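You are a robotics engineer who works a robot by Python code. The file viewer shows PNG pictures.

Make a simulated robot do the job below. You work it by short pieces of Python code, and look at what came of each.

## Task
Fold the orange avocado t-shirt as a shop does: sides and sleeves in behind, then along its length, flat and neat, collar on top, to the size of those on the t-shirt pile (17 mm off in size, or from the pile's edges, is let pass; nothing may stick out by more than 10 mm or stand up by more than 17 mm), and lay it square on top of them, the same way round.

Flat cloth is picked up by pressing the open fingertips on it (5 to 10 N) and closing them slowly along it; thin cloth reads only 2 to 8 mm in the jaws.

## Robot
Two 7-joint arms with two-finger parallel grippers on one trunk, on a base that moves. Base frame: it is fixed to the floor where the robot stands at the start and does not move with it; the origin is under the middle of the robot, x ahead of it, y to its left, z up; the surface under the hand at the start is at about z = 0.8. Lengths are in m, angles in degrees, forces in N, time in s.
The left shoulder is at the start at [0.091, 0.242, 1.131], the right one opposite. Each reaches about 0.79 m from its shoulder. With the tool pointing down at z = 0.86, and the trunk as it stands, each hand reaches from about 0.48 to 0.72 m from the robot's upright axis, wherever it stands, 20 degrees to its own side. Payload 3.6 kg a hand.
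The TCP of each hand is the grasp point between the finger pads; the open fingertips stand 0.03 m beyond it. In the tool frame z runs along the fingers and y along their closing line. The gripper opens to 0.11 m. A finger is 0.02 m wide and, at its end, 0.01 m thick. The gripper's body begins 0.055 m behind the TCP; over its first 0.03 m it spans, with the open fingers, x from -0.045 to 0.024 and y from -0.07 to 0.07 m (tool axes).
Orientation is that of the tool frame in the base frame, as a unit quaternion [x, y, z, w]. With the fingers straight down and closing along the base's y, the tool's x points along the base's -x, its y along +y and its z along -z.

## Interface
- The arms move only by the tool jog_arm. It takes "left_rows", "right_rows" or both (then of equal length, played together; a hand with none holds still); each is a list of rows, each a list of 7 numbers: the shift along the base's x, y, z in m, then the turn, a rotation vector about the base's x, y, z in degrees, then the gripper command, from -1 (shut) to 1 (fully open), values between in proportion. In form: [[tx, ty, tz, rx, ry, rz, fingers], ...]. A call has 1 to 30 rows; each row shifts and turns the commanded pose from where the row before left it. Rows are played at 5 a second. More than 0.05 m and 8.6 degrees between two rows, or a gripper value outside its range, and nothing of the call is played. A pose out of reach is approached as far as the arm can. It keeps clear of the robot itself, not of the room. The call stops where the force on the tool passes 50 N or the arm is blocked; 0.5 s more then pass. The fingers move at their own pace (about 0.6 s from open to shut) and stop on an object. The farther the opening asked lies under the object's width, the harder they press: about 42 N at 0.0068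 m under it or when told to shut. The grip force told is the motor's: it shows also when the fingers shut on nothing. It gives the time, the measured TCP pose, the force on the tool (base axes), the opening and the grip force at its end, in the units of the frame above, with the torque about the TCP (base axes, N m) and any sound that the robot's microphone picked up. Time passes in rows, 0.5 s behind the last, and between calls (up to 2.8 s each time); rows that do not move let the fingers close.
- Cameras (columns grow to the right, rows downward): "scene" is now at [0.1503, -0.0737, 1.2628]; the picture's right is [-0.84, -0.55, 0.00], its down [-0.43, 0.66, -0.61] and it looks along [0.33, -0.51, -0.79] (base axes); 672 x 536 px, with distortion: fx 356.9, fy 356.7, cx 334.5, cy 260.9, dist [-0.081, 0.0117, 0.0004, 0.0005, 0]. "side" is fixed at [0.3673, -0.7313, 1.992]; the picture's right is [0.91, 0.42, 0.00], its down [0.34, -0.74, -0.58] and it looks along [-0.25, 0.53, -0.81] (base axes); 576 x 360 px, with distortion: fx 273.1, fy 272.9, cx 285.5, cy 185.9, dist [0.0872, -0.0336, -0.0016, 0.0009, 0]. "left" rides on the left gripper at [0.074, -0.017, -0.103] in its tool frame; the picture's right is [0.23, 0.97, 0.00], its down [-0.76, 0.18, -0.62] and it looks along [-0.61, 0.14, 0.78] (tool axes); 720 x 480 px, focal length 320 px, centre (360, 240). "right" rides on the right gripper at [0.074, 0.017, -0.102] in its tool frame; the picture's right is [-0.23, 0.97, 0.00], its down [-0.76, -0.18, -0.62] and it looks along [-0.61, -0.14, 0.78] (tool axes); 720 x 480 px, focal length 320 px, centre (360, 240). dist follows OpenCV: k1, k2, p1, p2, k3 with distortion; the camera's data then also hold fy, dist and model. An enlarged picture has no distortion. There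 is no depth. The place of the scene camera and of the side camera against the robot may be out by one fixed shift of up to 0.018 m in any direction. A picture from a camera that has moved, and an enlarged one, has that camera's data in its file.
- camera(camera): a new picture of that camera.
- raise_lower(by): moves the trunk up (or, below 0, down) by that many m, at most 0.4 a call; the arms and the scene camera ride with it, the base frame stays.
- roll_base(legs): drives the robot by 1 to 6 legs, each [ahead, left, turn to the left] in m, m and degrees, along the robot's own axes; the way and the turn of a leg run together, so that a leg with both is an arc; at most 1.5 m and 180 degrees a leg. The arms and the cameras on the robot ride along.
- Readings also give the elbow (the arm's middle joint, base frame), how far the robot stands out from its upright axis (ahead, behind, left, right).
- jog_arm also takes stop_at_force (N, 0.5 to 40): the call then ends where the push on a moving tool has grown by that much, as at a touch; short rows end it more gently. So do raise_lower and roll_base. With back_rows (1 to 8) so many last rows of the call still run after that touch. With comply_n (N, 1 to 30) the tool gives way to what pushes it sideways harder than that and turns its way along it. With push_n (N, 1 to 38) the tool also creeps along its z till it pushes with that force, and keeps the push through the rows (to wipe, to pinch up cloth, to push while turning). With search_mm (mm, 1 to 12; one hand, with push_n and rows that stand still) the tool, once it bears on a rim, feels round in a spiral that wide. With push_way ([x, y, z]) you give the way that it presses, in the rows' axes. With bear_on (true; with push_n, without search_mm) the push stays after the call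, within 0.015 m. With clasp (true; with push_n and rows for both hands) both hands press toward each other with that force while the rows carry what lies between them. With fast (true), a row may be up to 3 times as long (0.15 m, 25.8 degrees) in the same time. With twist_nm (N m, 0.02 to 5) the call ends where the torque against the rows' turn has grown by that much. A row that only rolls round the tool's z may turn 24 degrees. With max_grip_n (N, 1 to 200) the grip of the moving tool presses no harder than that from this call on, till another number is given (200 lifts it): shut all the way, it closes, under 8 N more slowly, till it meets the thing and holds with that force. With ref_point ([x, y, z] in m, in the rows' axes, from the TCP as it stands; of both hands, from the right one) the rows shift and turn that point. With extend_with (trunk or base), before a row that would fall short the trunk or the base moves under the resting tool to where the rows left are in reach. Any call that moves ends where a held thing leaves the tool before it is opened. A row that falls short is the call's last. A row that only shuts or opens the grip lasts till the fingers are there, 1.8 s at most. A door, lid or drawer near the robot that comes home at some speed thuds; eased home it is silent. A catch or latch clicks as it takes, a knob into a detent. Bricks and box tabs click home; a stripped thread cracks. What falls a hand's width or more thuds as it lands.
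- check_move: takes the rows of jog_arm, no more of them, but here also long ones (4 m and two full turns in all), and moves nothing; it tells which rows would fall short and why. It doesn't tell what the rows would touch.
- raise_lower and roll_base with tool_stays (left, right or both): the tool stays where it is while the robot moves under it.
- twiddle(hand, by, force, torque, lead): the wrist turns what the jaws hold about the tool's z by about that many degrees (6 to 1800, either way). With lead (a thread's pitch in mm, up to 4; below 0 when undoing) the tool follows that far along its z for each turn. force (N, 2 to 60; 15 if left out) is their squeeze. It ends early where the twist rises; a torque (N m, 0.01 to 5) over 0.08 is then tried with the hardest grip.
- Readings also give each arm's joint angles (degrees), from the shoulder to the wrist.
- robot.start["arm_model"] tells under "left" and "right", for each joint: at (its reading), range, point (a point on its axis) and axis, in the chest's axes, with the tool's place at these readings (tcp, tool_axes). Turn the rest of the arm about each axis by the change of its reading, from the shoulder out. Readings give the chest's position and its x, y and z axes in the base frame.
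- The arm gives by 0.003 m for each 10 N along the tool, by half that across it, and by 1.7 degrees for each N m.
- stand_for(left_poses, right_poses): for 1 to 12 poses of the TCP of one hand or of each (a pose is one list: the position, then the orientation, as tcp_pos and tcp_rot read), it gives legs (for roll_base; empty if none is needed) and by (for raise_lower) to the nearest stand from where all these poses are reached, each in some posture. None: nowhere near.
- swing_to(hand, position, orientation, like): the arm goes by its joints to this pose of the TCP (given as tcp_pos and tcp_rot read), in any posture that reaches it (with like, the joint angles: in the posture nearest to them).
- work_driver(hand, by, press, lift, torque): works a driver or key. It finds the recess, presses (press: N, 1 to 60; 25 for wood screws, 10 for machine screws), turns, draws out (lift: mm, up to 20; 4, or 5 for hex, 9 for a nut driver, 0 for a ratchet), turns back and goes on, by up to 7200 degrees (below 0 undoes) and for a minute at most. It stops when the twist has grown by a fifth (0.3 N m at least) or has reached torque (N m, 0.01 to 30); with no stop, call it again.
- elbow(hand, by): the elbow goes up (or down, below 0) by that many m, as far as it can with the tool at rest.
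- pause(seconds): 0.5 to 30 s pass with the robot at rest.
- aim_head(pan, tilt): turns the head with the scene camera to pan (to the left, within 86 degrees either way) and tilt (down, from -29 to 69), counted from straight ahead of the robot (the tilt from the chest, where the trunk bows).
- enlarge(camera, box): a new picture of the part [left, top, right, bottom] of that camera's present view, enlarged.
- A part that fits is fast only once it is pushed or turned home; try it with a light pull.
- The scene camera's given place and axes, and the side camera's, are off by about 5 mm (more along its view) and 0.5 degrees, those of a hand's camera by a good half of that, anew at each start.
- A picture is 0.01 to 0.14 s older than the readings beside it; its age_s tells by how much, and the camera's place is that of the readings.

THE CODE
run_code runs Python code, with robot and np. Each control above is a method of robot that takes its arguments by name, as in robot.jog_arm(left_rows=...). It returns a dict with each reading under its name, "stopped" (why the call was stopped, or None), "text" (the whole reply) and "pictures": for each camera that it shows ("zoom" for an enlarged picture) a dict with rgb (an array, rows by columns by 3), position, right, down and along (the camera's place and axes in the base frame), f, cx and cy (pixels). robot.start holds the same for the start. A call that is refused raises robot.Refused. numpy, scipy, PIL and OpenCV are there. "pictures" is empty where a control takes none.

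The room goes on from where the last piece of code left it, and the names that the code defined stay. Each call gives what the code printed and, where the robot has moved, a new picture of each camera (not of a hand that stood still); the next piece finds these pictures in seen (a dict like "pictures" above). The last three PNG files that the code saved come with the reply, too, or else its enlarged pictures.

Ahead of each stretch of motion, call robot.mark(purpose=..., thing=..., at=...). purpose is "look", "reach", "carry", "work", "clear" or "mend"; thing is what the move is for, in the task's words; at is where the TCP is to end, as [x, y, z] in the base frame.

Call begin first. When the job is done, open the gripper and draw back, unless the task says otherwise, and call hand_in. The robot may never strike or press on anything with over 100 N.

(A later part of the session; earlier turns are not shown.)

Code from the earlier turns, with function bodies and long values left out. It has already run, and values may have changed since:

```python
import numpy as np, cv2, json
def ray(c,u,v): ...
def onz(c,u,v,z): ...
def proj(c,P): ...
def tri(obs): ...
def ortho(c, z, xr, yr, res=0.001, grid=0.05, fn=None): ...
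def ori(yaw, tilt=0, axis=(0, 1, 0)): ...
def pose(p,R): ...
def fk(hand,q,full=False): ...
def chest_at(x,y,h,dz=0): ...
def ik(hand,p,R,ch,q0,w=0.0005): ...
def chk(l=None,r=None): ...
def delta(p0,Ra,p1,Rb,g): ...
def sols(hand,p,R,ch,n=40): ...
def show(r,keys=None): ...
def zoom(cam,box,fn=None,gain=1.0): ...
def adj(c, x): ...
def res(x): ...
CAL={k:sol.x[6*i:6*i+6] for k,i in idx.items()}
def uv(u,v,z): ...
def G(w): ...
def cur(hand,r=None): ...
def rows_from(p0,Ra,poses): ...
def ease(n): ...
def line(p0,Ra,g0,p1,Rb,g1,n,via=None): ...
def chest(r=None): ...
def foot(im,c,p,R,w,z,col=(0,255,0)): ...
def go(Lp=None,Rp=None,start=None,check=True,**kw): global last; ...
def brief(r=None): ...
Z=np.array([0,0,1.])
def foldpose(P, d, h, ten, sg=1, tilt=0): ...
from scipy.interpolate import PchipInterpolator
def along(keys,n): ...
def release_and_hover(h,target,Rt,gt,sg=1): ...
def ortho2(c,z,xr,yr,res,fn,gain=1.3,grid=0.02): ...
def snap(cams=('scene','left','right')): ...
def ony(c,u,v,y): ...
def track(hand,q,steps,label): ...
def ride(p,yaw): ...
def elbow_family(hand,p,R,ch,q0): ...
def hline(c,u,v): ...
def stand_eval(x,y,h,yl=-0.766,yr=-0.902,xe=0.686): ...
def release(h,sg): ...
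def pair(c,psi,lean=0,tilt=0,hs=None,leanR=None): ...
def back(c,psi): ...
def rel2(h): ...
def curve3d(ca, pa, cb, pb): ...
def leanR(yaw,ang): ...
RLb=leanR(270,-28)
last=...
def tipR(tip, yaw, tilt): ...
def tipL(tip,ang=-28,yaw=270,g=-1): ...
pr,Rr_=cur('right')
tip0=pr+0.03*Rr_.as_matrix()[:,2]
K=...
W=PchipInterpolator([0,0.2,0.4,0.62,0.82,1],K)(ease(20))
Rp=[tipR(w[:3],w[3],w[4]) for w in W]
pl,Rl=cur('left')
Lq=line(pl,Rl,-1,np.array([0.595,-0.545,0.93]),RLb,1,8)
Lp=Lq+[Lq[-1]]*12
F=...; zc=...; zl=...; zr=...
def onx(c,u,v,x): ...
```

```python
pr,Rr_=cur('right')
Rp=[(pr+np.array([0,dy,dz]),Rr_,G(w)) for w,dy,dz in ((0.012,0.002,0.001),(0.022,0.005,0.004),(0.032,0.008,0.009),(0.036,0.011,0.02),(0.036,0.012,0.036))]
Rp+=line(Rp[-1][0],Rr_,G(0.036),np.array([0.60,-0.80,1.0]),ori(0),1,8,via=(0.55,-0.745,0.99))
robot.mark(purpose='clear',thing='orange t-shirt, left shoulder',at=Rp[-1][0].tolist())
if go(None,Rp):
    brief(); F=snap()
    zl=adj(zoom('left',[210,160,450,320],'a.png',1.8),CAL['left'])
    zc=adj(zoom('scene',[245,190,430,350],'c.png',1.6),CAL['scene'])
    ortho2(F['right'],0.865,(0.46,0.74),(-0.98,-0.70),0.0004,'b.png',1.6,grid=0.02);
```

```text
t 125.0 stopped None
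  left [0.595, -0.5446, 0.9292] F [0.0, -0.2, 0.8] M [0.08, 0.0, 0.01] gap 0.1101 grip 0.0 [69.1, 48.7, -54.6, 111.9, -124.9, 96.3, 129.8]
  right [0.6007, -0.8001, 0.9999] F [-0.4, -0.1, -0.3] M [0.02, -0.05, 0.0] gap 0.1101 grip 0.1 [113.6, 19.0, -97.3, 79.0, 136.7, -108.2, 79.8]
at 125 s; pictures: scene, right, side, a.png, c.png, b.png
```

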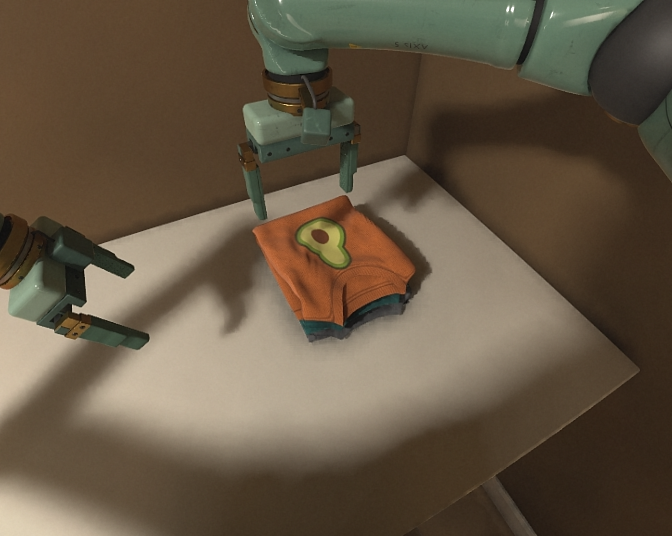

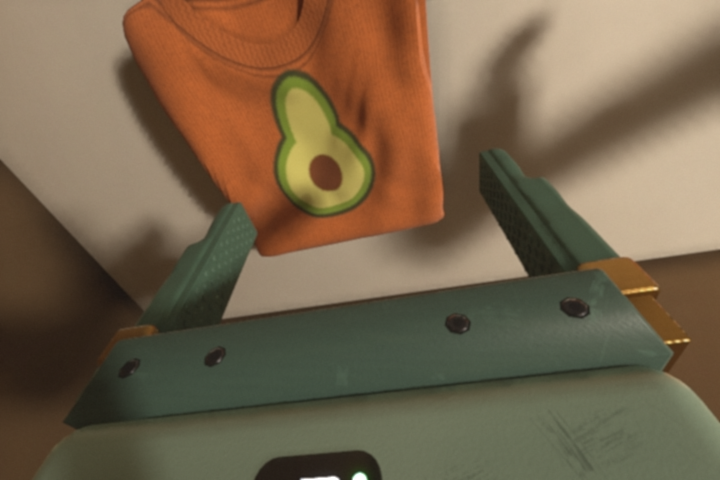

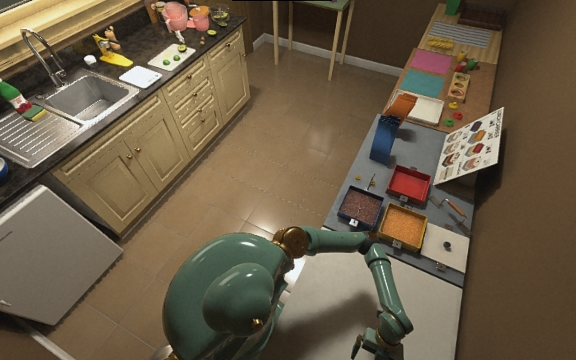

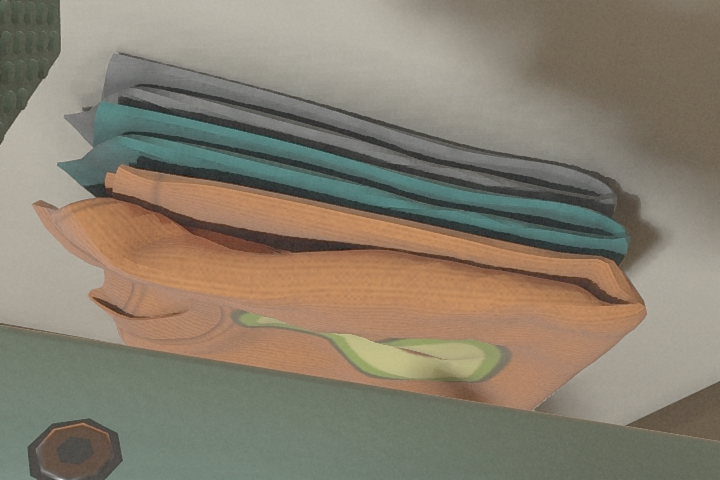

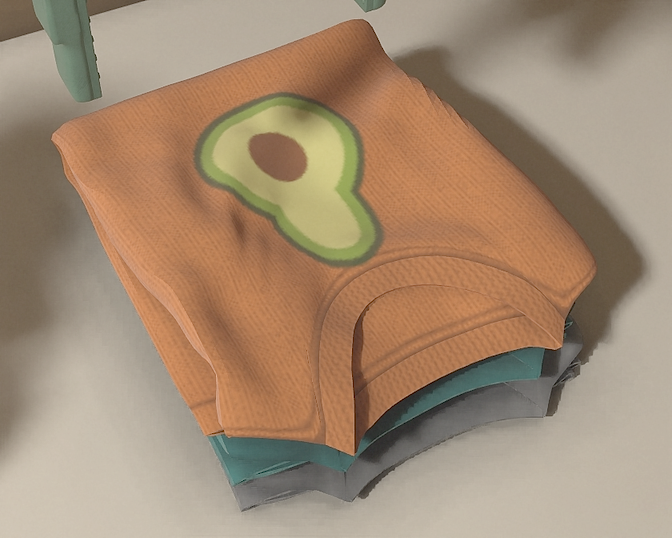

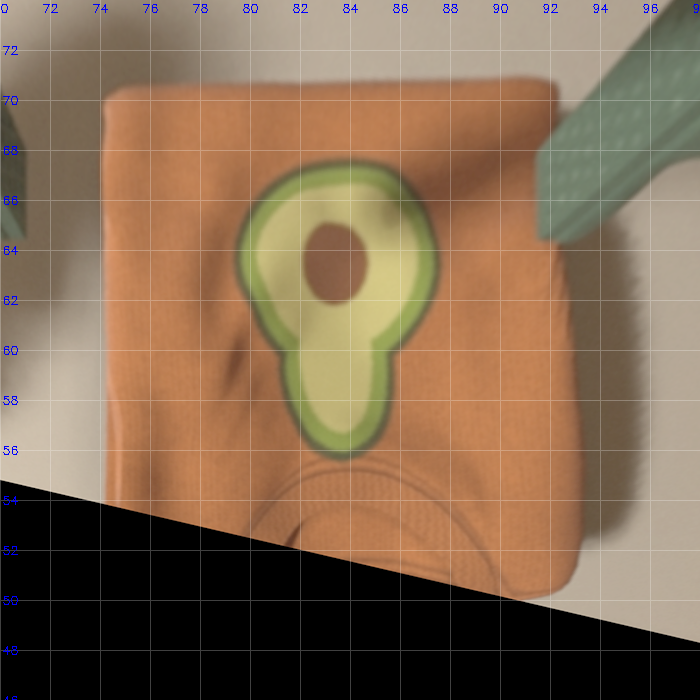

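```python
from scipy.ndimage import gaussian_filter, uniform_filter
def sweep(cams,xr=(0.47,0.715),yr=(-0.94,-0.735),zs=np.arange(0.84,0.90,0.001),res=0.0005,hp=6,win=9):
    sc_=[]
    for z in zs:
        ims=[]
        for c in cams:
            o=ortho(c,z,xr,yr,res,grid=0).astype(np.float32); m=(o.sum(-1)>0)
            g=np.log(o[...,:2].sum(-1)+8); g=gaussian_filter(g,0.8)-gaussian_filter(g,hp); ims.append(g*cv2.erode(m.astype(np.uint8),np.ones((25,25))))
        a,b=ims
        n=gaussian_filter(a*b,win)/np.sqrt(gaussian_filter(a*a,win)*gaussian_filter(b*b,win)+1e-12)
        sc_.append(n)
    S=np.array(sc_); return zs[S.argmax(0)],S.max(0)
def table(H,Q,xr=(0.47,0.715),yr=(-0.94,-0.735),res=0.0005,step=0.015,th=0.45):
    ys=np.arange(-0.75,-0.93,-step); print('      '+' '.join('%4d'%round(-y*1000) for y in ys))
    for x in np.arange(0.695,0.49,-step):
        i=int((xr[1]-x)/res); print('%.3f '%x+' '.join(('%4d'%round((H[i,int((yr[1]-y)/res)]-0.845)*1000)) if Q[i,int((yr[1]-y)/res)]>th else '   .' for y in ys))
zr=adj(zoom('right',[110,0,470,260]),CAL['right'])
H,Q=sweep([zc,zr]); table(H,Q)
print('avocado tip',tri([(zc,345,266),(F['right'],291,69),(zl,234,318)]))
print('pit',tri([(zc,277,156),(F['right'],325,173)]))
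print('far L',tri([(zc,53,137),(F['right'],443,217),(zl,646,311)]))
print('far R',tri([(zc,360,20),(F['right'],262,254)]))
print('R shoulder',tri([(zc,596,268),(F['right'],124,28)]))
print('collar L',tri([(zc,354,455),(zl,34,203)]),'collar R',tri([(zc,561,348),(zl,90,293)]))
print('L shoulder',tri([(zc,224,434),(zl,108,198)]),'hem L',tri([(zc,208,435),(zl,121,165)]))
for u,v in ((150,284),(200,300),(250,312),(300,325),(350,335),(400,346),(450,358)): print('crest',(u,v),[ony(zl,u,v,y).round(3) for y in (-0.76,-0.78,-0.80,-0.82)])
```

```text
750  765  780  795  810  825  840  855  870  885  900  915  930
0.695   17    .   22   25   24   24   24   23   24   25    .    .    .
0.680   18   48    .    .   22   21   22   23    .    .   17    .    .
0.665   13    .   24   28   25   22   23   23   20   24    .    .    .
0.650    8    .   15   17   29   26   21   21   18   16   20    .    .
0.635    .    .   23   23   24   18   16   14   18   15    .    .    .
0.620    .    3   29   28   26   17   18   27    .    .    .    .    3
0.605    .    .   32   23   22   11    6   27   32    .    9   17    5
0.590    .   32   23   22   15   14    9    3   -3    8    .    .    6
0.575   34   32    .    .   17   16    6    .    .    .    .   12    7
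0.560   27   26    .    .   18   18   21   26    .    .    .    .    8
0.545   29   28   24    .   23   20   20   19   20    .   13    .   40
0.530    .    .    .    .    .   21   41   43    .   18    .    .    7
0.515    .    .    .    .    .    .    .    .    .    .   13    .   17
0.500    .    .    .    .    .    .    .    .    .    .    .    .    .
avocado tip (array([ 0.556, -0.83 ,  0.867]), [0.0037, 0.0037, 0.0009])
pit (array([ 0.635, -0.833,  0.865]), [0.0011, 0.0011])
far L (array([ 0.701, -0.742,  0.864]), [0.0006, 0.0007, 0.0004])
far R (array([ 0.697, -0.913,  0.876]), [0.0009, 0.0009])
R shoulder (array([ 0.51 , -0.932,  0.856]), [0.0015, 0.0015])
collar L (array([ 0.478, -0.787,  0.85 ]), [0.0009, 0.0009]) collar R (array([ 0.484, -0.894,  0.848]), [0.0009, 0.0009])
L shoulder (array([ 0.51 , -0.744,  0.858]), [0.0018, 0.0018]) hem L (array([ 0.515, -0.739,  0.85 ]), [0.001, 0.001])
crest (150, 284) [array([ 0.53 , -0.76 ,  0.881]), array([ 0.527, -0.78 ,  0.875]), array([ 0.523, -0.8  ,  0.868]), array([ 0.52 , -0.82 ,  0.861])]
crest (200, 300) [array([ 0.547, -0.76 ,  0.884]), array([ 0.545, -0.78 ,  0.877]), array([ 0.543, -0.8  ,  0.871]), array([ 0.541, -0.82 ,  0.864])]
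crest (250, 312) [array([ 0.564, -0.76 ,  0.885]), array([ 0.563, -0.78 ,  0.878]), array([ 0.562, -0.8  ,  0.872]), array([ 0.561, -0.82 ,  0.866])]
crest (300, 325) [array([ 0.582, -0.76 ,  0.886]), array([ 0.582, -0.78 ,  0.88 ]), array([ 0.582, -0.8  ,  0.874]), array([ 0.582, -0.82 ,  0.867])]
crest (350, 335) [array([ 0.6  , -0.76 ,  0.886]), array([ 0.601, -0.78 ,  0.88 ]), array([ 0.602, -0.8  ,  0.874]), array([ 0.603, -0.82 ,  0.868])]
crest (400, 346) [array([ 0.617, -0.76 ,  0.887]), array([ 0.62 , -0.78 ,  0.881]), array([ 0.622, -0.8  ,  0.875]), array([ 0.624, -0.82 ,  0.868])]
crest (450, 358) [array([ 0.636, -0.76 ,  0.888]), array([ 0.639, -0.78 ,  0.882]), array([ 0.643, -0.8  ,  0.876]), array([ 0.646, -0.82 ,  0.87 ])]
at 125 s; pictures: 253_zoom.png
```

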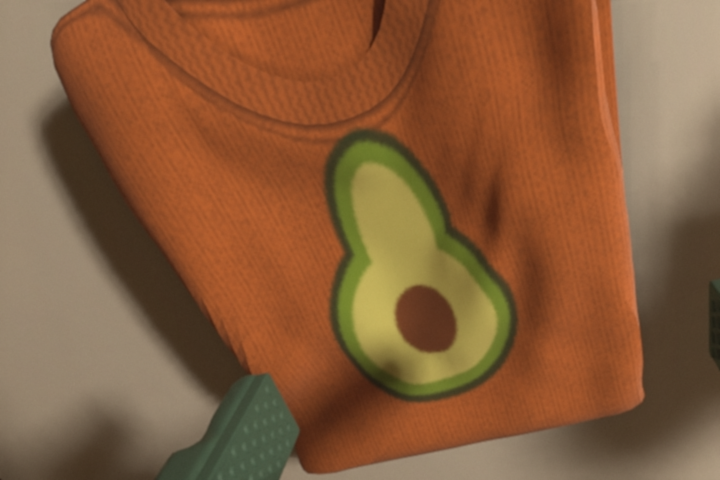

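```python
zr_a=zr; Fa=F
pr,Rr_=cur('right')
T=np.array([0.585,-0.945,1.0])
q,e1,e2=ik('right',T,ori(0),chest(),np.array(last['right_joint angles']),w=0.003); el=chest()[0]+chest()[1]@fk('right',q,True)[2][3]; print(el,q.round(0))
if el[1]>-1.09:
    robot.mark(purpose='look',thing='right edge and flatness of the folded orange t-shirt',at=T.tolist())
    if go(None,line(pr,Rr_,1,T,ori(0),1,7)):
        brief(); F=snap()
        zr=adj(zoom('right',[290,0,600,230],'a.png',1.5),CAL['right'])
        ortho2(F['right'],0.86,(0.46,0.74),(-0.98,-0.70),0.0004,'b.png',1.6,grid=0.02)
        H,Q=sweep([zr_a,zr],win=8); table(H,Q,th=0.4)
```

```text
[ 0.321 -1.064  1.177] [ 112.   37.  -96.   81.  135. -112.   67.]
t 126.9 stopped None
  left [0.595, -0.5448, 0.9292] F [0.0, 0.0, 0.6] M [0.03, 0.0, 0.01] gap 0.1101 grip 0.0 [69.1, 48.7, -54.6, 111.9, -124.9, 96.3, 129.8]
  right [0.5852, -0.9452, 1.0001] F [-0.4, 0.2, -0.6] M [-0.04, -0.05, 0.01] gap 0.1101 grip 0.0 [112.4, 37.2, -96.1, 81.5, 134.9, -111.8, 66.9]
       750  765  780  795  810  825  840  855  870  885  900  915  930
0.695    .    .    .    .    .    .    .    .    .    .    .    .    .
0.680    .   22    .    .    .    .    .    .    .    .    .    .    .
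0.665    .    .   24   16   14    .    .   29   25    .    .    .    7
0.650    .    .    .   19   18   21   20    2   24    .   22   40    .
0.635    .   22   25   23   24   23   16   48   24   24    .   31   24
0.620    .    .   30   28   28   22   10   18   23   26    .   23   26
0.605    .    .   32   28   25   17   14   14   17    .    .   31   26
0.590    .    .   29   27   18   17   13   13   14    .    .   31   54
0.575    .    .   28   26   19   18   14   13   14    .    .   31   53
0.560    .    .    .   27   20   20   15   16    .   20    .   31   28
0.545    .    .    .    .    .   12    4   24   24   23   25   29   25
0.530    .    .    .    .    .    .    .    .    .    .    .   28   21
0.515    .    .    .    .    .    .    .    .    .    .    .    .    .
0.500    .    .    .    .    .    .    .    .    .    .    .    .    .
at 127 s; pictures: scene, right, side, a.png, b.png
```

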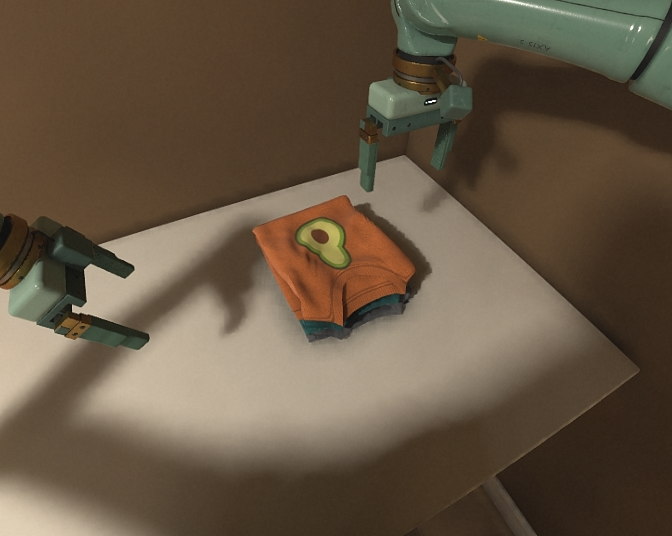

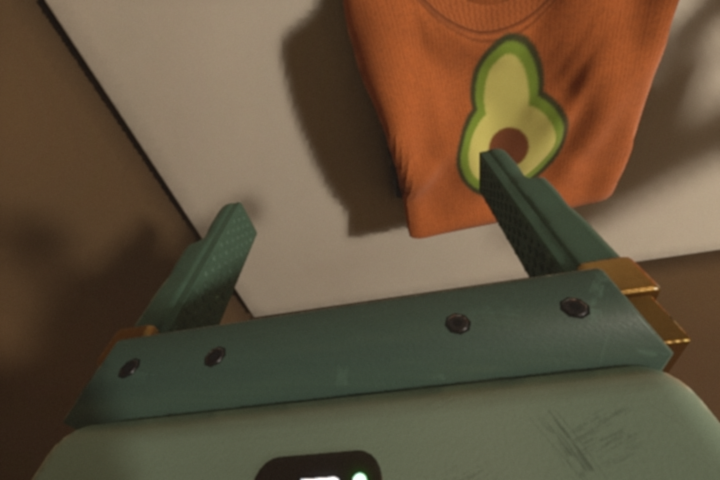

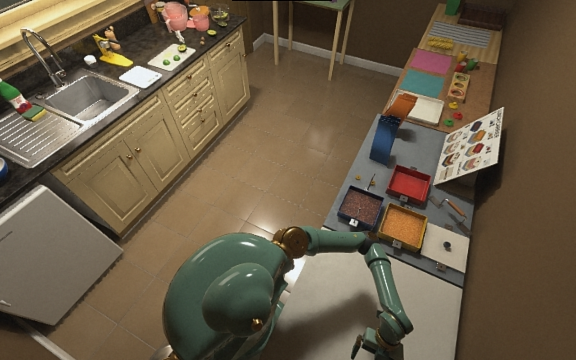

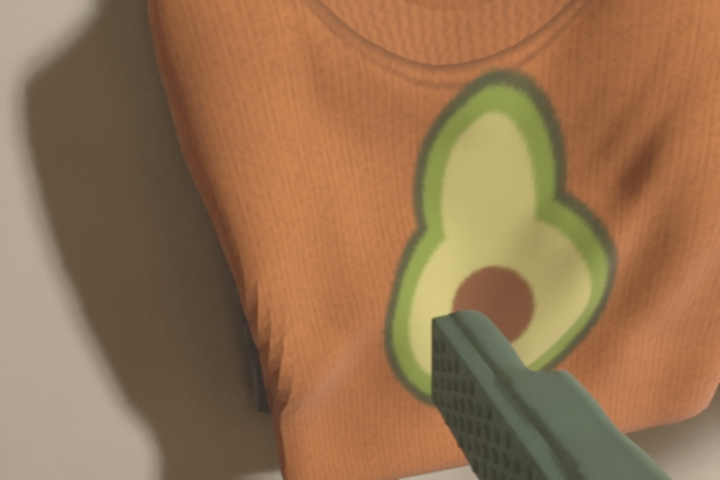

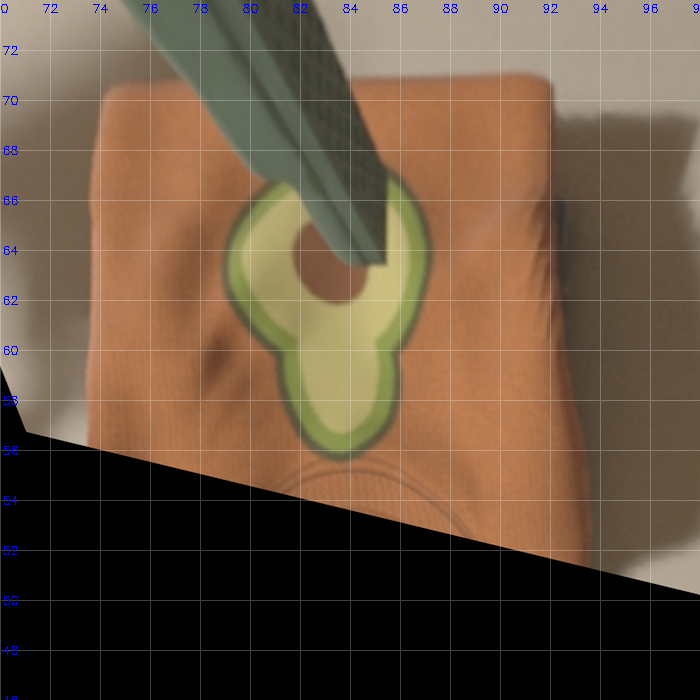

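```python
g20=G(0.022)
def tipX(tip,yaw,ang,g):
    R=leanR(yaw,ang); return (np.array(tip)-0.03*R.as_matrix()[:,2],R,g)
pl,Rl=cur('left'); pr,Rr_=cur('right')
Rs=tipX((0.538,-0.955,0.850),90,-10,g20); Ls=tipX((0.538,-0.718,0.848),270,0,g20)
Rp=line(pr,Rr_,1,Rs[0],Rs[1],g20,15,via=(0.545,-0.957,0.99)); Lp=line(pl,Rl,1,Ls[0],Ls[1],g20,15,via=(0.545,-0.70,0.94))
Rp=[(p,R,max(g20,1-0.2*(i+1))) for i,(p,R,g) in enumerate(Rp)]; Lp=[(p,R,max(g20,1-0.2*(i+1))) for i,(p,R,g) in enumerate(Lp)]
q=np.array(last['right_joint angles']); els=[]
for a in Rp:
    q,e1,e2=ik('right',a[0],a[1],chest(),q,w=0.003); els.append((chest()[0]+chest()[1]@fk('right',q,True)[2][3])[1])
print(np.round(els,3),q.round(0))
if min(els)>-1.093:
    robot.mark(purpose='work',thing='square the shoulders of the orange t-shirt with the pile',at=Rs[0].tolist())
    if go(Lp,Rp):
        show(last); F=snap()
        zr=adj(zoom('right',[150,60,570,340],'a.png',1.8),CAL['right']); zl=adj(zoom('left',[180,60,600,340],'b.png',1.8),CAL['left'])
        zc=adj(zoom('scene',[245,190,445,360],'c.png',1.6),CAL['scene'])
```

```text
[-1.066 -1.068 -1.07  -1.072 -1.075 -1.077 -1.079 -1.081 -1.082 -1.083 -1.083 -1.083 -1.083 -1.083 -1.082] [  89.   42.  -84.   97.  112. -117.  -11.]
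stopped None
time_s 130.4
left_tcp_pos [0.5375, -0.718, 0.8785]
left_tcp_rot [0.708, 0.706, 0.003, 0.002]
left_ft_force [0.1, -0.4, 0.3]
left_finger_gap 0.0219
left_grasp_force 0.1
left_joint angles [86.8, 8.2, -82.8, 88.4, -143.9, 116.0, 143.6]
left_elbow [0.5199, -0.4289, 1.0539]
right_tcp_pos [0.5376, -0.9499, 0.8792]
right_tcp_rot [0.705, -0.704, 0.061, 0.061]
right_ft_force [-0.3, -0.2, 0.2]
right_finger_gap 0.0219
right_grasp_force 0.0
right_joint angles [89.2, 42.0, -84.3, 96.8, 112.1, -116.6, -10.7]
right_elbow [0.3, -1.0821, 1.0789]
robot x, y, heading [0.0763, -0.5882, -13.6]
chest position [0.145, -0.6028, 1.1335]
stands out [0.59, 0.3, 0.32, 0.5]
at 130 s; pictures: scene, right, left, side, a.png, b.png, c.png
```

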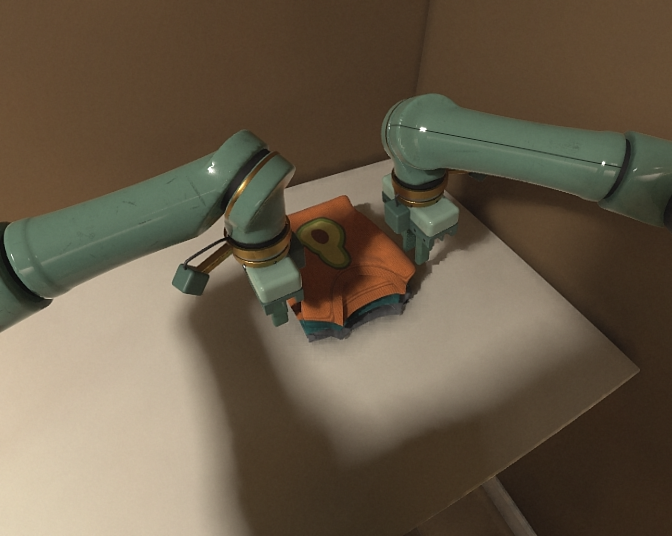

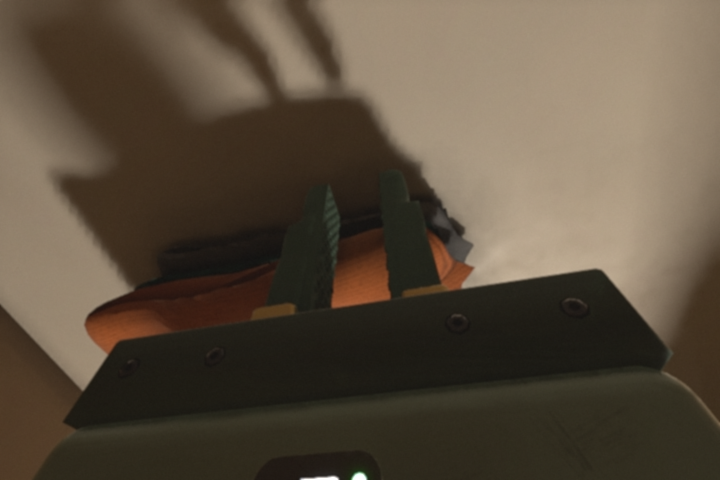

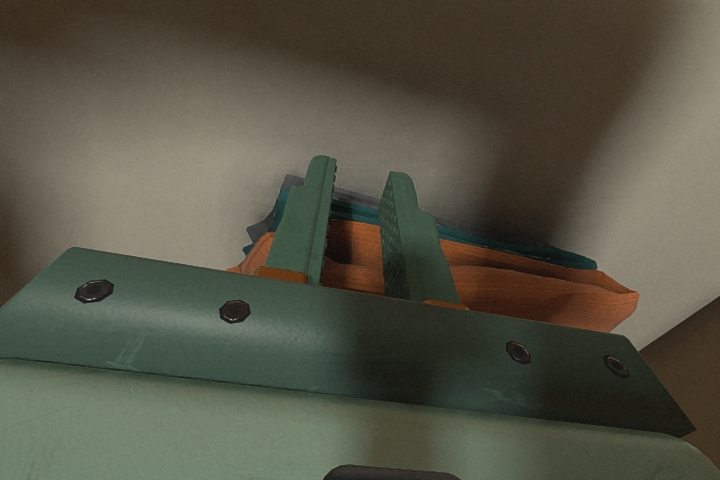

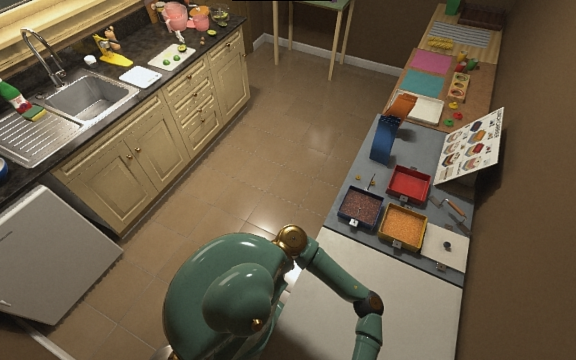

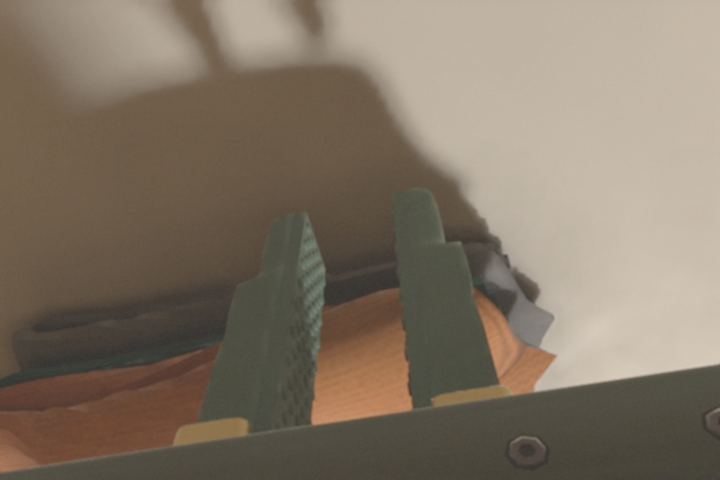

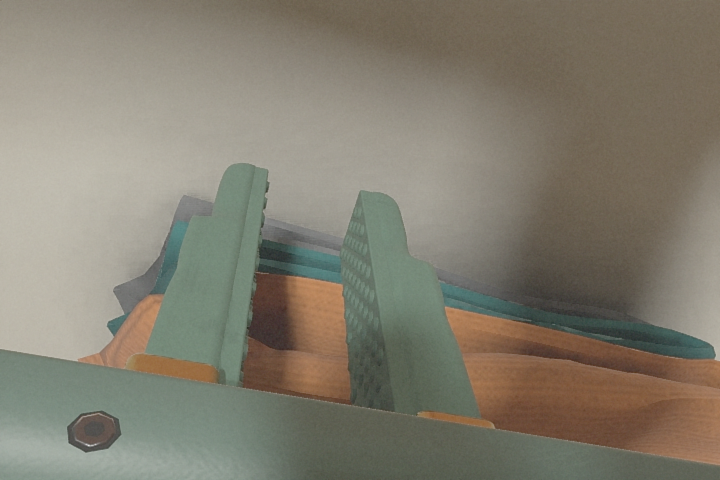

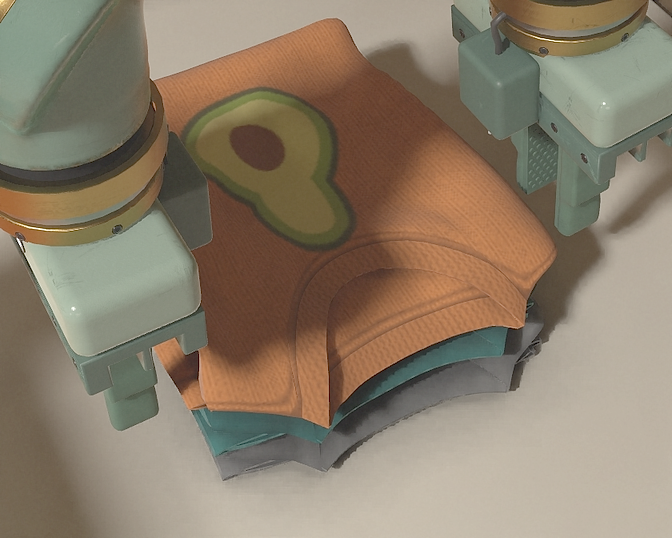

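```python
Rp=[tipX((0.538,y,z),90,-10,g20) for y,z in ((-0.948,0.8515),(-0.942,0.852),(-0.937,0.8515),(-0.933,0.8505),(-0.931,0.850),(-0.931,0.850))]
Lp=[tipX((0.538,y,z),270,0,g20) for y,z in ((-0.724,0.8475),(-0.729,0.8475),(-0.733,0.8485),(-0.737,0.8505),(-0.739,0.852),(-0.739,0.852))]
robot.mark(purpose='work',thing='square the shoulders of the orange t-shirt with the pile',at=Rp[-1][0].tolist())
if go(Lp,Rp,stop_at_force=4):
    brief(); zoom('scene',[245,190,445,360],'a.png',1.6)
    Rp=[tipX((0.538,y,z),90,-10,g20) for y,z in ((-0.936,0.850),(-0.944,0.851),(-0.952,0.857),(-0.956,0.872))]
    Lp=[tipX((0.538,y,z),270,0,g20) for y,z in ((-0.734,0.852),(-0.726,0.852),(-0.716,0.856),(-0.706,0.868))]
    Rp+=line(Rp[-1][0],Rp[-1][1],g20,np.array([0.565,-0.885,1.01]),ori(90),G(0.05),9,via=(0.545,-0.955,1.0))
    Lp+=line(Lp[-1][0],Lp[-1][1],g20,np.array([0.595,-0.5447,0.9292]),RLb,1,9)
    robot.mark(purpose='clear',thing='orange t-shirt, shoulders',at=Rp[-1][0].tolist())
    if go(Lp,Rp):
        brief(); F=snap()
        zl=adj(zoom('left',[210,160,450,320],'b.png',1.8),CAL['left'])
        zc=adj(zoom('scene',[245,190,430,350],'c.png',1.6),CAL['scene'])
```

```text
t 132.0 stopped None
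  left [0.5379, -0.7391, 0.8811] F [-0.1, -0.2, 0.1] M [0.03, -0.01, 0.0] gap 0.0219 grip 0.0 [87.6, 4.1, -82.9, 83.0, -143.2, 115.9, 142.4]
  right [0.5383, -0.9261, 0.8801] F [-0.3, -0.6, 0.2] M [0.02, -0.03, 0.01] gap 0.0219 grip 0.1 [90.0, 39.4, -85.5, 97.7, 113.0, -117.1, -6.7]
t 135.1 stopped None
  left [0.5953, -0.5447, 0.9294] F [0.1, -0.5, 0.1] M [0.06, 0.01, 0.01] gap 0.1098 grip 0.1 [69.6, 49.1, -55.4, 112.2, -124.4, 95.4, 130.4]
  right [0.5646, -0.884, 1.0095] F [-0.2, -0.7, -0.2] M [0.08, -0.04, 0.01] gap 0.051 grip 0.1 [105.7, 34.3, -83.3, 90.4, 135.7, -122.9, -4.7]
at 135 s; pictures: scene, right, left, side, a.png, b.png, c.png
```

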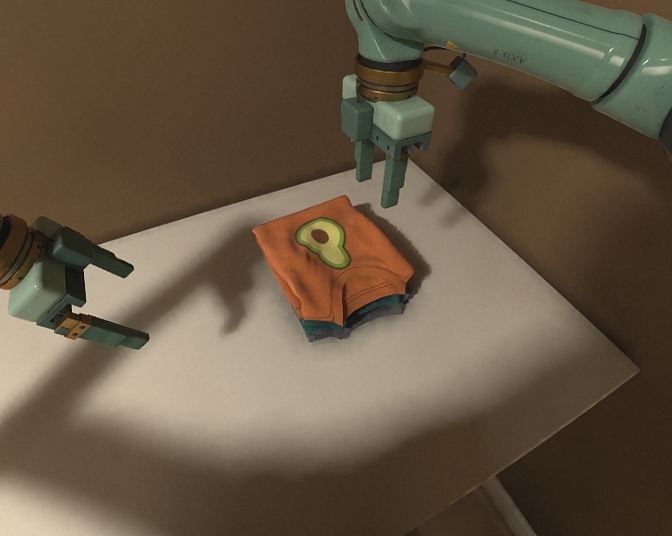

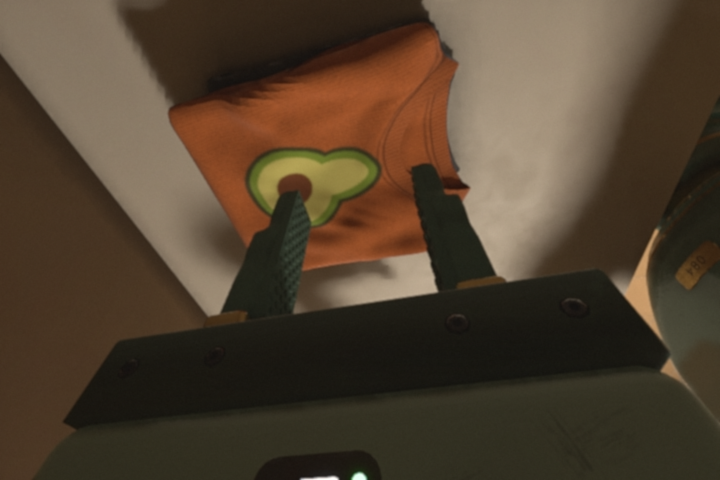

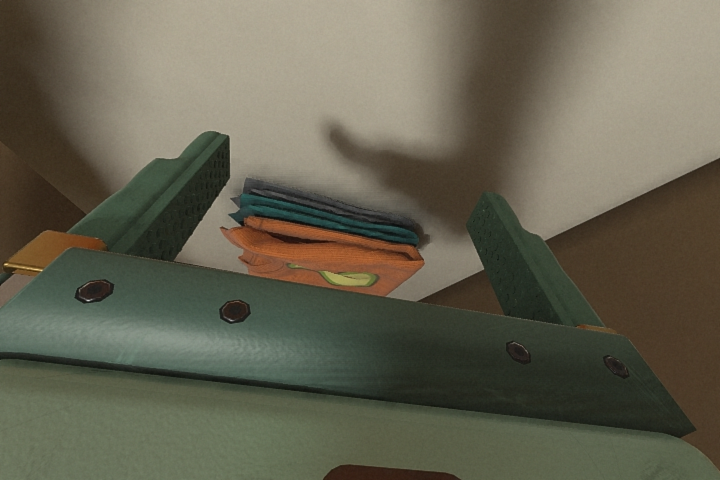

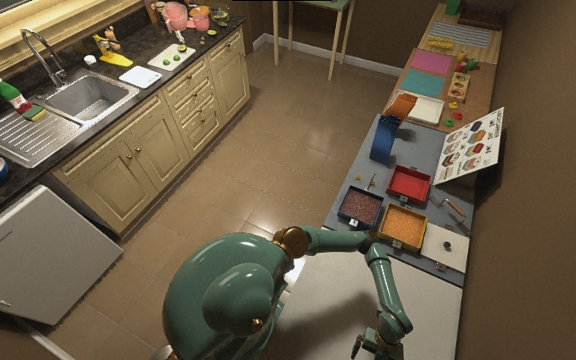

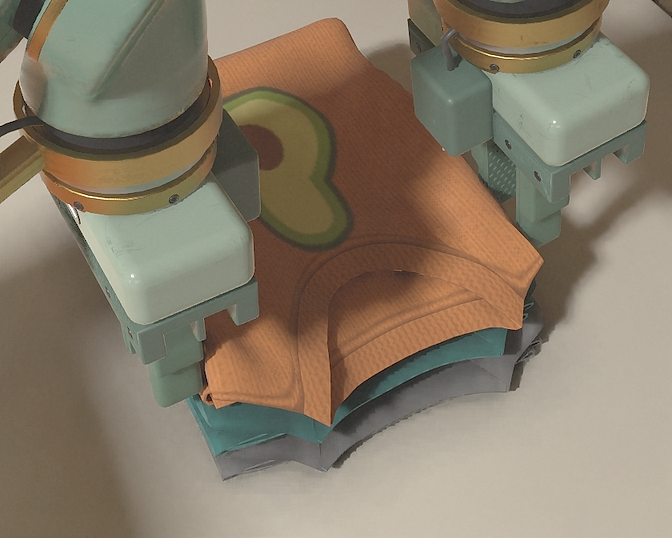

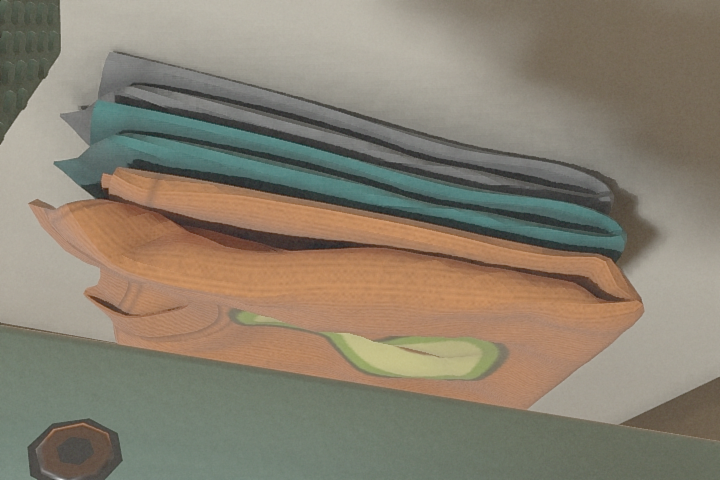

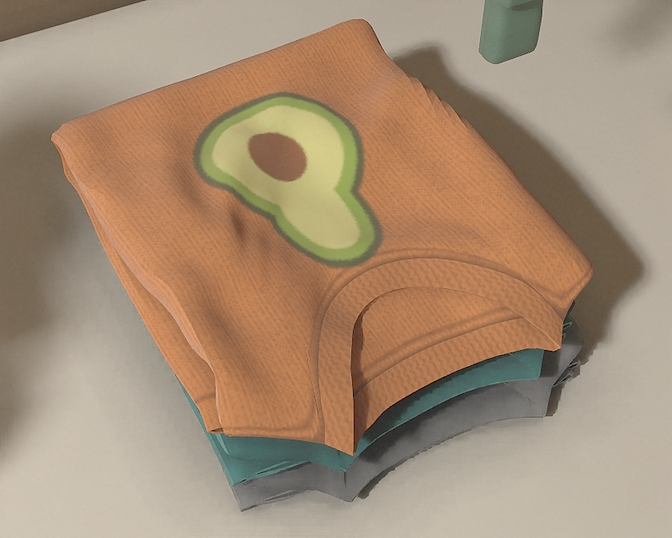

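```python
zr=adj(zoom('right',[150,0,500,290],'a.png',1.6),CAL['right'])
ortho2(F['right'],0.86,(0.46,0.74),(-0.98,-0.70),0.0004,'b.png',1.6,grid=0.02)
print('R shoulder',tri([(zc,591,272),(F['right'],434,26)]))
print('far R',tri([(zc,360,20),(F['right'],172,110)]))
print('collar R',tri([(zc,561,348),(F['right'],458,63),(zl,84,293)]),'collar L',tri([(zc,353,454),(F['right'],470,189),(zl,29,202)]))
print('hem L',tri([(zc,207,429),(zl,118,168)]),'L shoulder',tri([(zc,224,433),(zl,103,200)]))
print('pit',tri([(zc,277,156),(F['right'],295,187)]),'avocado tip',tri([(zc,345,267),(F['right'],380,168),(zl,230,316)]))
H,Q=sweep([zr_a,zr],win=8); table(H,Q,th=0.35)
```

```text
R shoulder (array([ 0.504, -0.928,  0.859]), [0.004, 0.004])
far R (array([ 0.705, -0.921,  0.863]), [0.004, 0.004])
collar R (array([ 0.483, -0.899,  0.845]), [0.0036, 0.0029, 0.0023]) collar L (array([ 0.478, -0.79 ,  0.848]), [0.003, 0.0024, 0.0018])
hem L (array([ 0.516, -0.739,  0.852]), [0.0017, 0.0017]) L shoulder (array([ 0.51 , -0.745,  0.859]), [0.0019, 0.0019])
pit (array([ 0.637, -0.835,  0.859]), [0.003, 0.003]) avocado tip (array([ 0.557, -0.833,  0.862]), [0.0063, 0.0055, 0.0033])
       750  765  780  795  810  825  840  855  870  885  900  915  930
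0.695   42    .    .    .   -5   28   43   45   46   44    .    .   15
0.680    .   55    .   12    4    .   46   47   48   47    .    1    .
0.665    .    .    .    .    .    .   44   22   20    .    .   11   -1
0.650   18    .    .   -5    .    .   25   14   18   18   15    .    .
0.635   18   25    .   20    .    .   10   11   18   18    .   26   16
0.620   19   46   26   24   24   16    0   11   17   18   51   26   18
0.605   20    .   26   23   20   12    9    8   10    .    .   27   19
0.590   22    .   25   22   13   12    8    8    8    .    .   28   18
0.575    .   29   24   21   14   14    8    8    8    .    .   29   16
0.560   32   29   25   22   15   15    .    8    .   17    .   31   51
0.545   32   27   23    .    9    1    .   21   20   21    .   31   16
0.530    .    .    .    .    .    .    .   15   44   19   20   26   14
0.515    .    .    .    .    .    .    .    .    .   19   18    .    .
0.500    .    .    .    .    .    .    .    .    .    .    .    .    1
at 135 s; pictures: a.png, b.png
```

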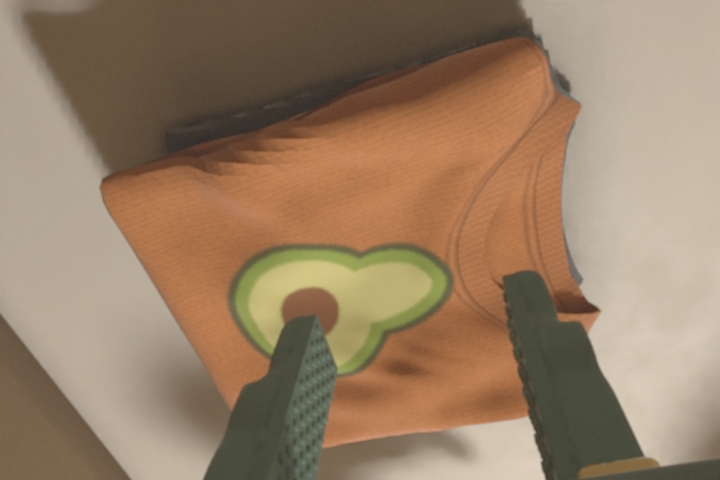

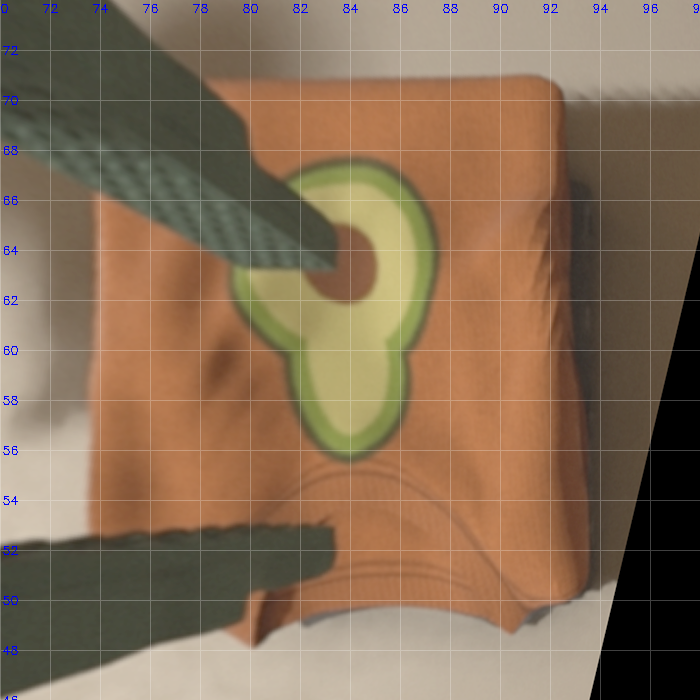

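```python
zl_before=zl
g40=G(0.036)
pr,Rr_=cur('right')
T=np.array([0.583,-0.776,0.893])
Rp=line(pr,Rr_,G(0.05),T,ori(90),g40,10,via=(0.58,-0.78,0.99))
robot.mark(purpose='work',thing='pat the folded orange t-shirt flat',at=[0.583,-0.776,0.883])
if go(None,Rp):
    last=robot.jog_arm(right_rows=[[0,0,0,0,0,0,g40]]*9,push_n=7); brief()
    zoom('left',[210,160,450,320],'a.png',1.8)
    pr,Rr_=cur('right')
    Rp=[(pr+Z*d,Rr_,g40) for d in (0.006,0.016,0.03)]
    Rp+=line(Rp[-1][0],Rr_,g40,np.array([0.56,-0.885,0.95]),ori(90),g40,7,via=(0.58,-0.79,0.96))
    robot.mark(purpose='clear',thing='folded orange t-shirt',at=Rp[-1][0].tolist())
    go(None,Rp); brief(); F=snap()
    zl=adj(zoom('left',[210,160,450,320],'b.png',1.8),CAL['left'])
    zc=adj(zoom('scene',[245,190,430,350],'c.png',1.6),CAL['scene'])
```

```text
t 139.9 stopped None
  left [0.5948, -0.5445, 0.9296] F [0.0, -0.5, 0.2] M [0.08, 0.0, 0.01] gap 0.1098 grip 0.1 [69.4, 49.0, -55.5, 112.0, -124.5, 95.2, 130.4]
  right [0.583, -0.7767, 0.8819] F [-1.1, 0.3, 7.1] M [0.03, 0.04, 0.0] gap 0.0351 grip 0.7 [90.0, 18.6, -84.4, 83.9, 114.9, -110.2, -3.5]
t 142.3 stopped None
  left [0.5956, -0.5445, 0.9298] F [0.1, -0.4, 0.1] M [0.06, 0.0, 0.0] gap 0.1098 grip 0.2 [69.5, 49.0, -55.5, 111.9, -124.5, 95.3, 130.3]
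  right [0.5601, -0.8848, 0.947] F [-0.2, 0.2, -0.4] M [-0.03, -0.02, 0.0] gap 0.0351 grip 0.1 [96.8, 35.6, -82.4, 93.1, 125.4, -116.9, -7.5]
at 142 s; pictures: scene, right, side, a.png, b.png, c.png
```

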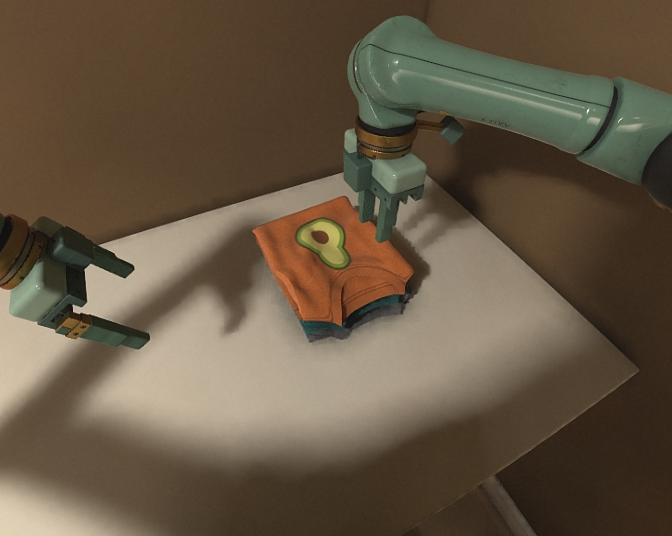

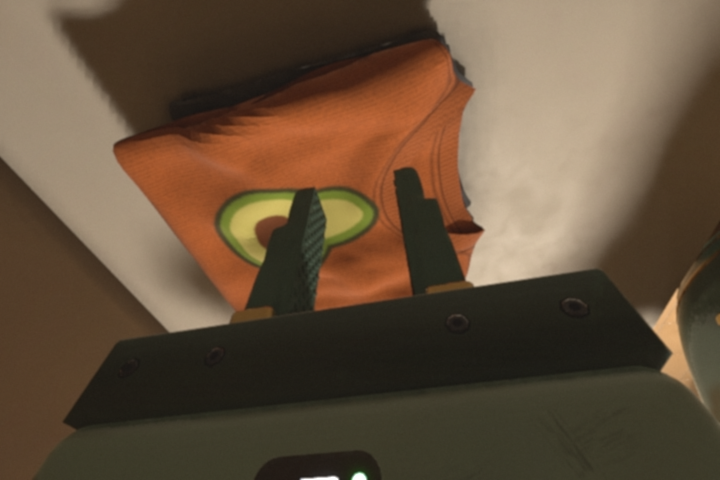

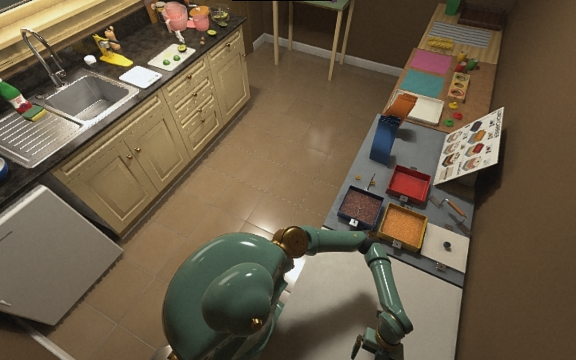

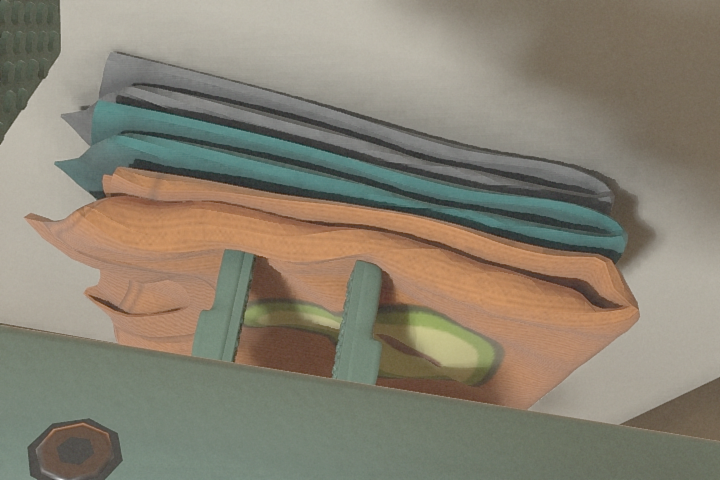

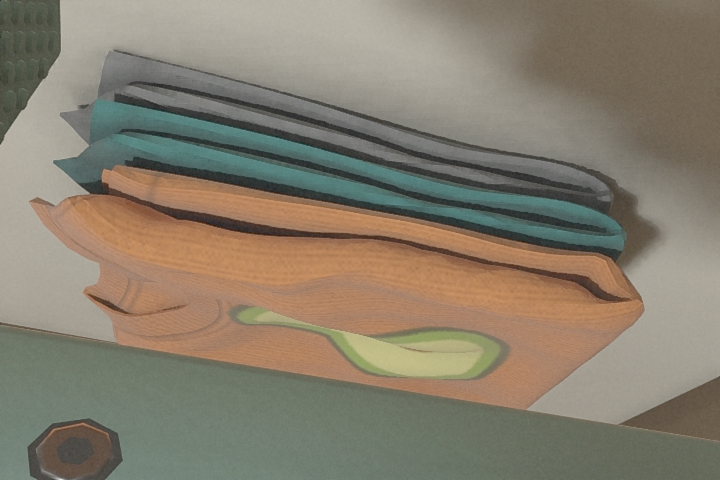

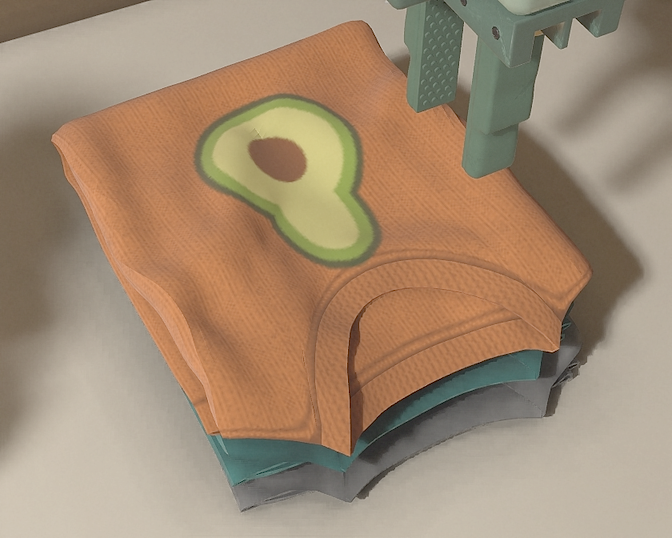

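```python
zr=adj(zoom('right',[100,20,500,310],'a.png',1.6),CAL['right'])
ties=[((277,158),(270,233)),((345,267),(377,213)),((560,350),(475,88)),((351,455),(485,231)),((589,274),(441,42))]
def rt(x):
    c=dict(F['right'],position=F['right']['position']+x)
    return np.r_[[tri([(zc,*a),(c,*b)])[1][0]*1000 for a,b in ties]]
for a,b in ties: print(tri([(zc,*a),(F['right'],*b)]))
print('with left: collar R',tri([(zc,560,350),(zl,85,292)]),'collar L',tri([(zc,351,455),(zl,29,201)]),'tip',tri([(zc,345,267),(zl,230,314)]))
zr2=dict(zr,position=zr['position']+[0,0.004,0])
H,Q=sweep([zc,zr2],win=9,hp=5); table(H,Q,th=0.3)
ok=(Q>0.4); print(np.percentile((H[ok]-0.845)*1000,[10,50,90,97]))
for u,v in ((150,272),(250,300),(300,322),(350,333),(400,342)): print('crest',(u,v),[(ony(zl,u,v,y)[2]-0.845).round(3) for y in (-0.76,-0.78,-0.80,-0.82)])
ortho2(zr2,0.86,(0.46,0.74),(-0.98,-0.70),0.0004,'b.png',1.2,grid=0.02);
```

```text
(array([ 0.64 , -0.834,  0.858]), [0.0006, 0.0006])
(array([ 0.559, -0.831,  0.858]), [0.0037, 0.0037])
(array([ 0.484, -0.898,  0.844]), [0.0027, 0.0027])
(array([ 0.479, -0.789,  0.848]), [0.0027, 0.0027])
(array([ 0.505, -0.928,  0.857]), [0.0037, 0.0037])
with left: collar R (array([ 0.483, -0.893,  0.848]), [0.0006, 0.0006]) collar L (array([ 0.479, -0.786,  0.851]), [0.0011, 0.0011]) tip (array([ 0.556, -0.826,  0.867]), [0.0006, 0.0006])
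       750  765  780  795  810  825  840  855  870  885  900  915  930
0.695    .    .   30   30   27   29   34   37   40   42   43   19   19
0.680    .    .    .    .    6    .   28   38   41   44   44    .    .
0.665    .    .    .    .   12    .   33   26   24    .    .   20    .
0.650    .    .    .    .    .    .   35   25   23    .    .    .    .
0.635    .    .    .    .    .   30   16   16   23   23   50    .    .
0.620    .    .    .    .    7   26    .    .   22    .    .   40   21
0.605    .    .    .    .   25    .    .   10   15    .    .   30    .
0.590   12    .    .   24   18   17    .   12   11    .    .    8    .
0.575   12    2    .    .   18   18    .   11    .    .    .    .   14
0.560    6    5   53    .   18   19    .    .    .   20    .   28   12
0.545    .    .    .    .    .   47   15    .    .   21    .   27   12
0.530    .    .    .    .    .   47    .    .    .   20    .   24   11
0.515    .    .   51    .   54   11   10    9   10   20   19   18   10
0.500    .    .    .   12    .    5    3    .   20    .    .   20    .
[ 9. 21. 39. 47.]
crest (150, 272) [np.float64(0.032), np.float64(0.026), np.float64(0.019), np.float64(0.012)]
crest (250, 300) [np.float64(0.036), np.float64(0.029), np.float64(0.023), np.float64(0.016)]
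crest (300, 322) [np.float64(0.041), np.float64(0.034), np.float64(0.028), np.float64(0.022)]
crest (350, 333) [np.float64(0.041), np.float64(0.035), np.float64(0.029), np.float64(0.022)]
crest (400, 342) [np.float64(0.041), np.float64(0.035), np.float64(0.029), np.float64(0.022)]
at 142 s; pictures: a.png, b.png
```

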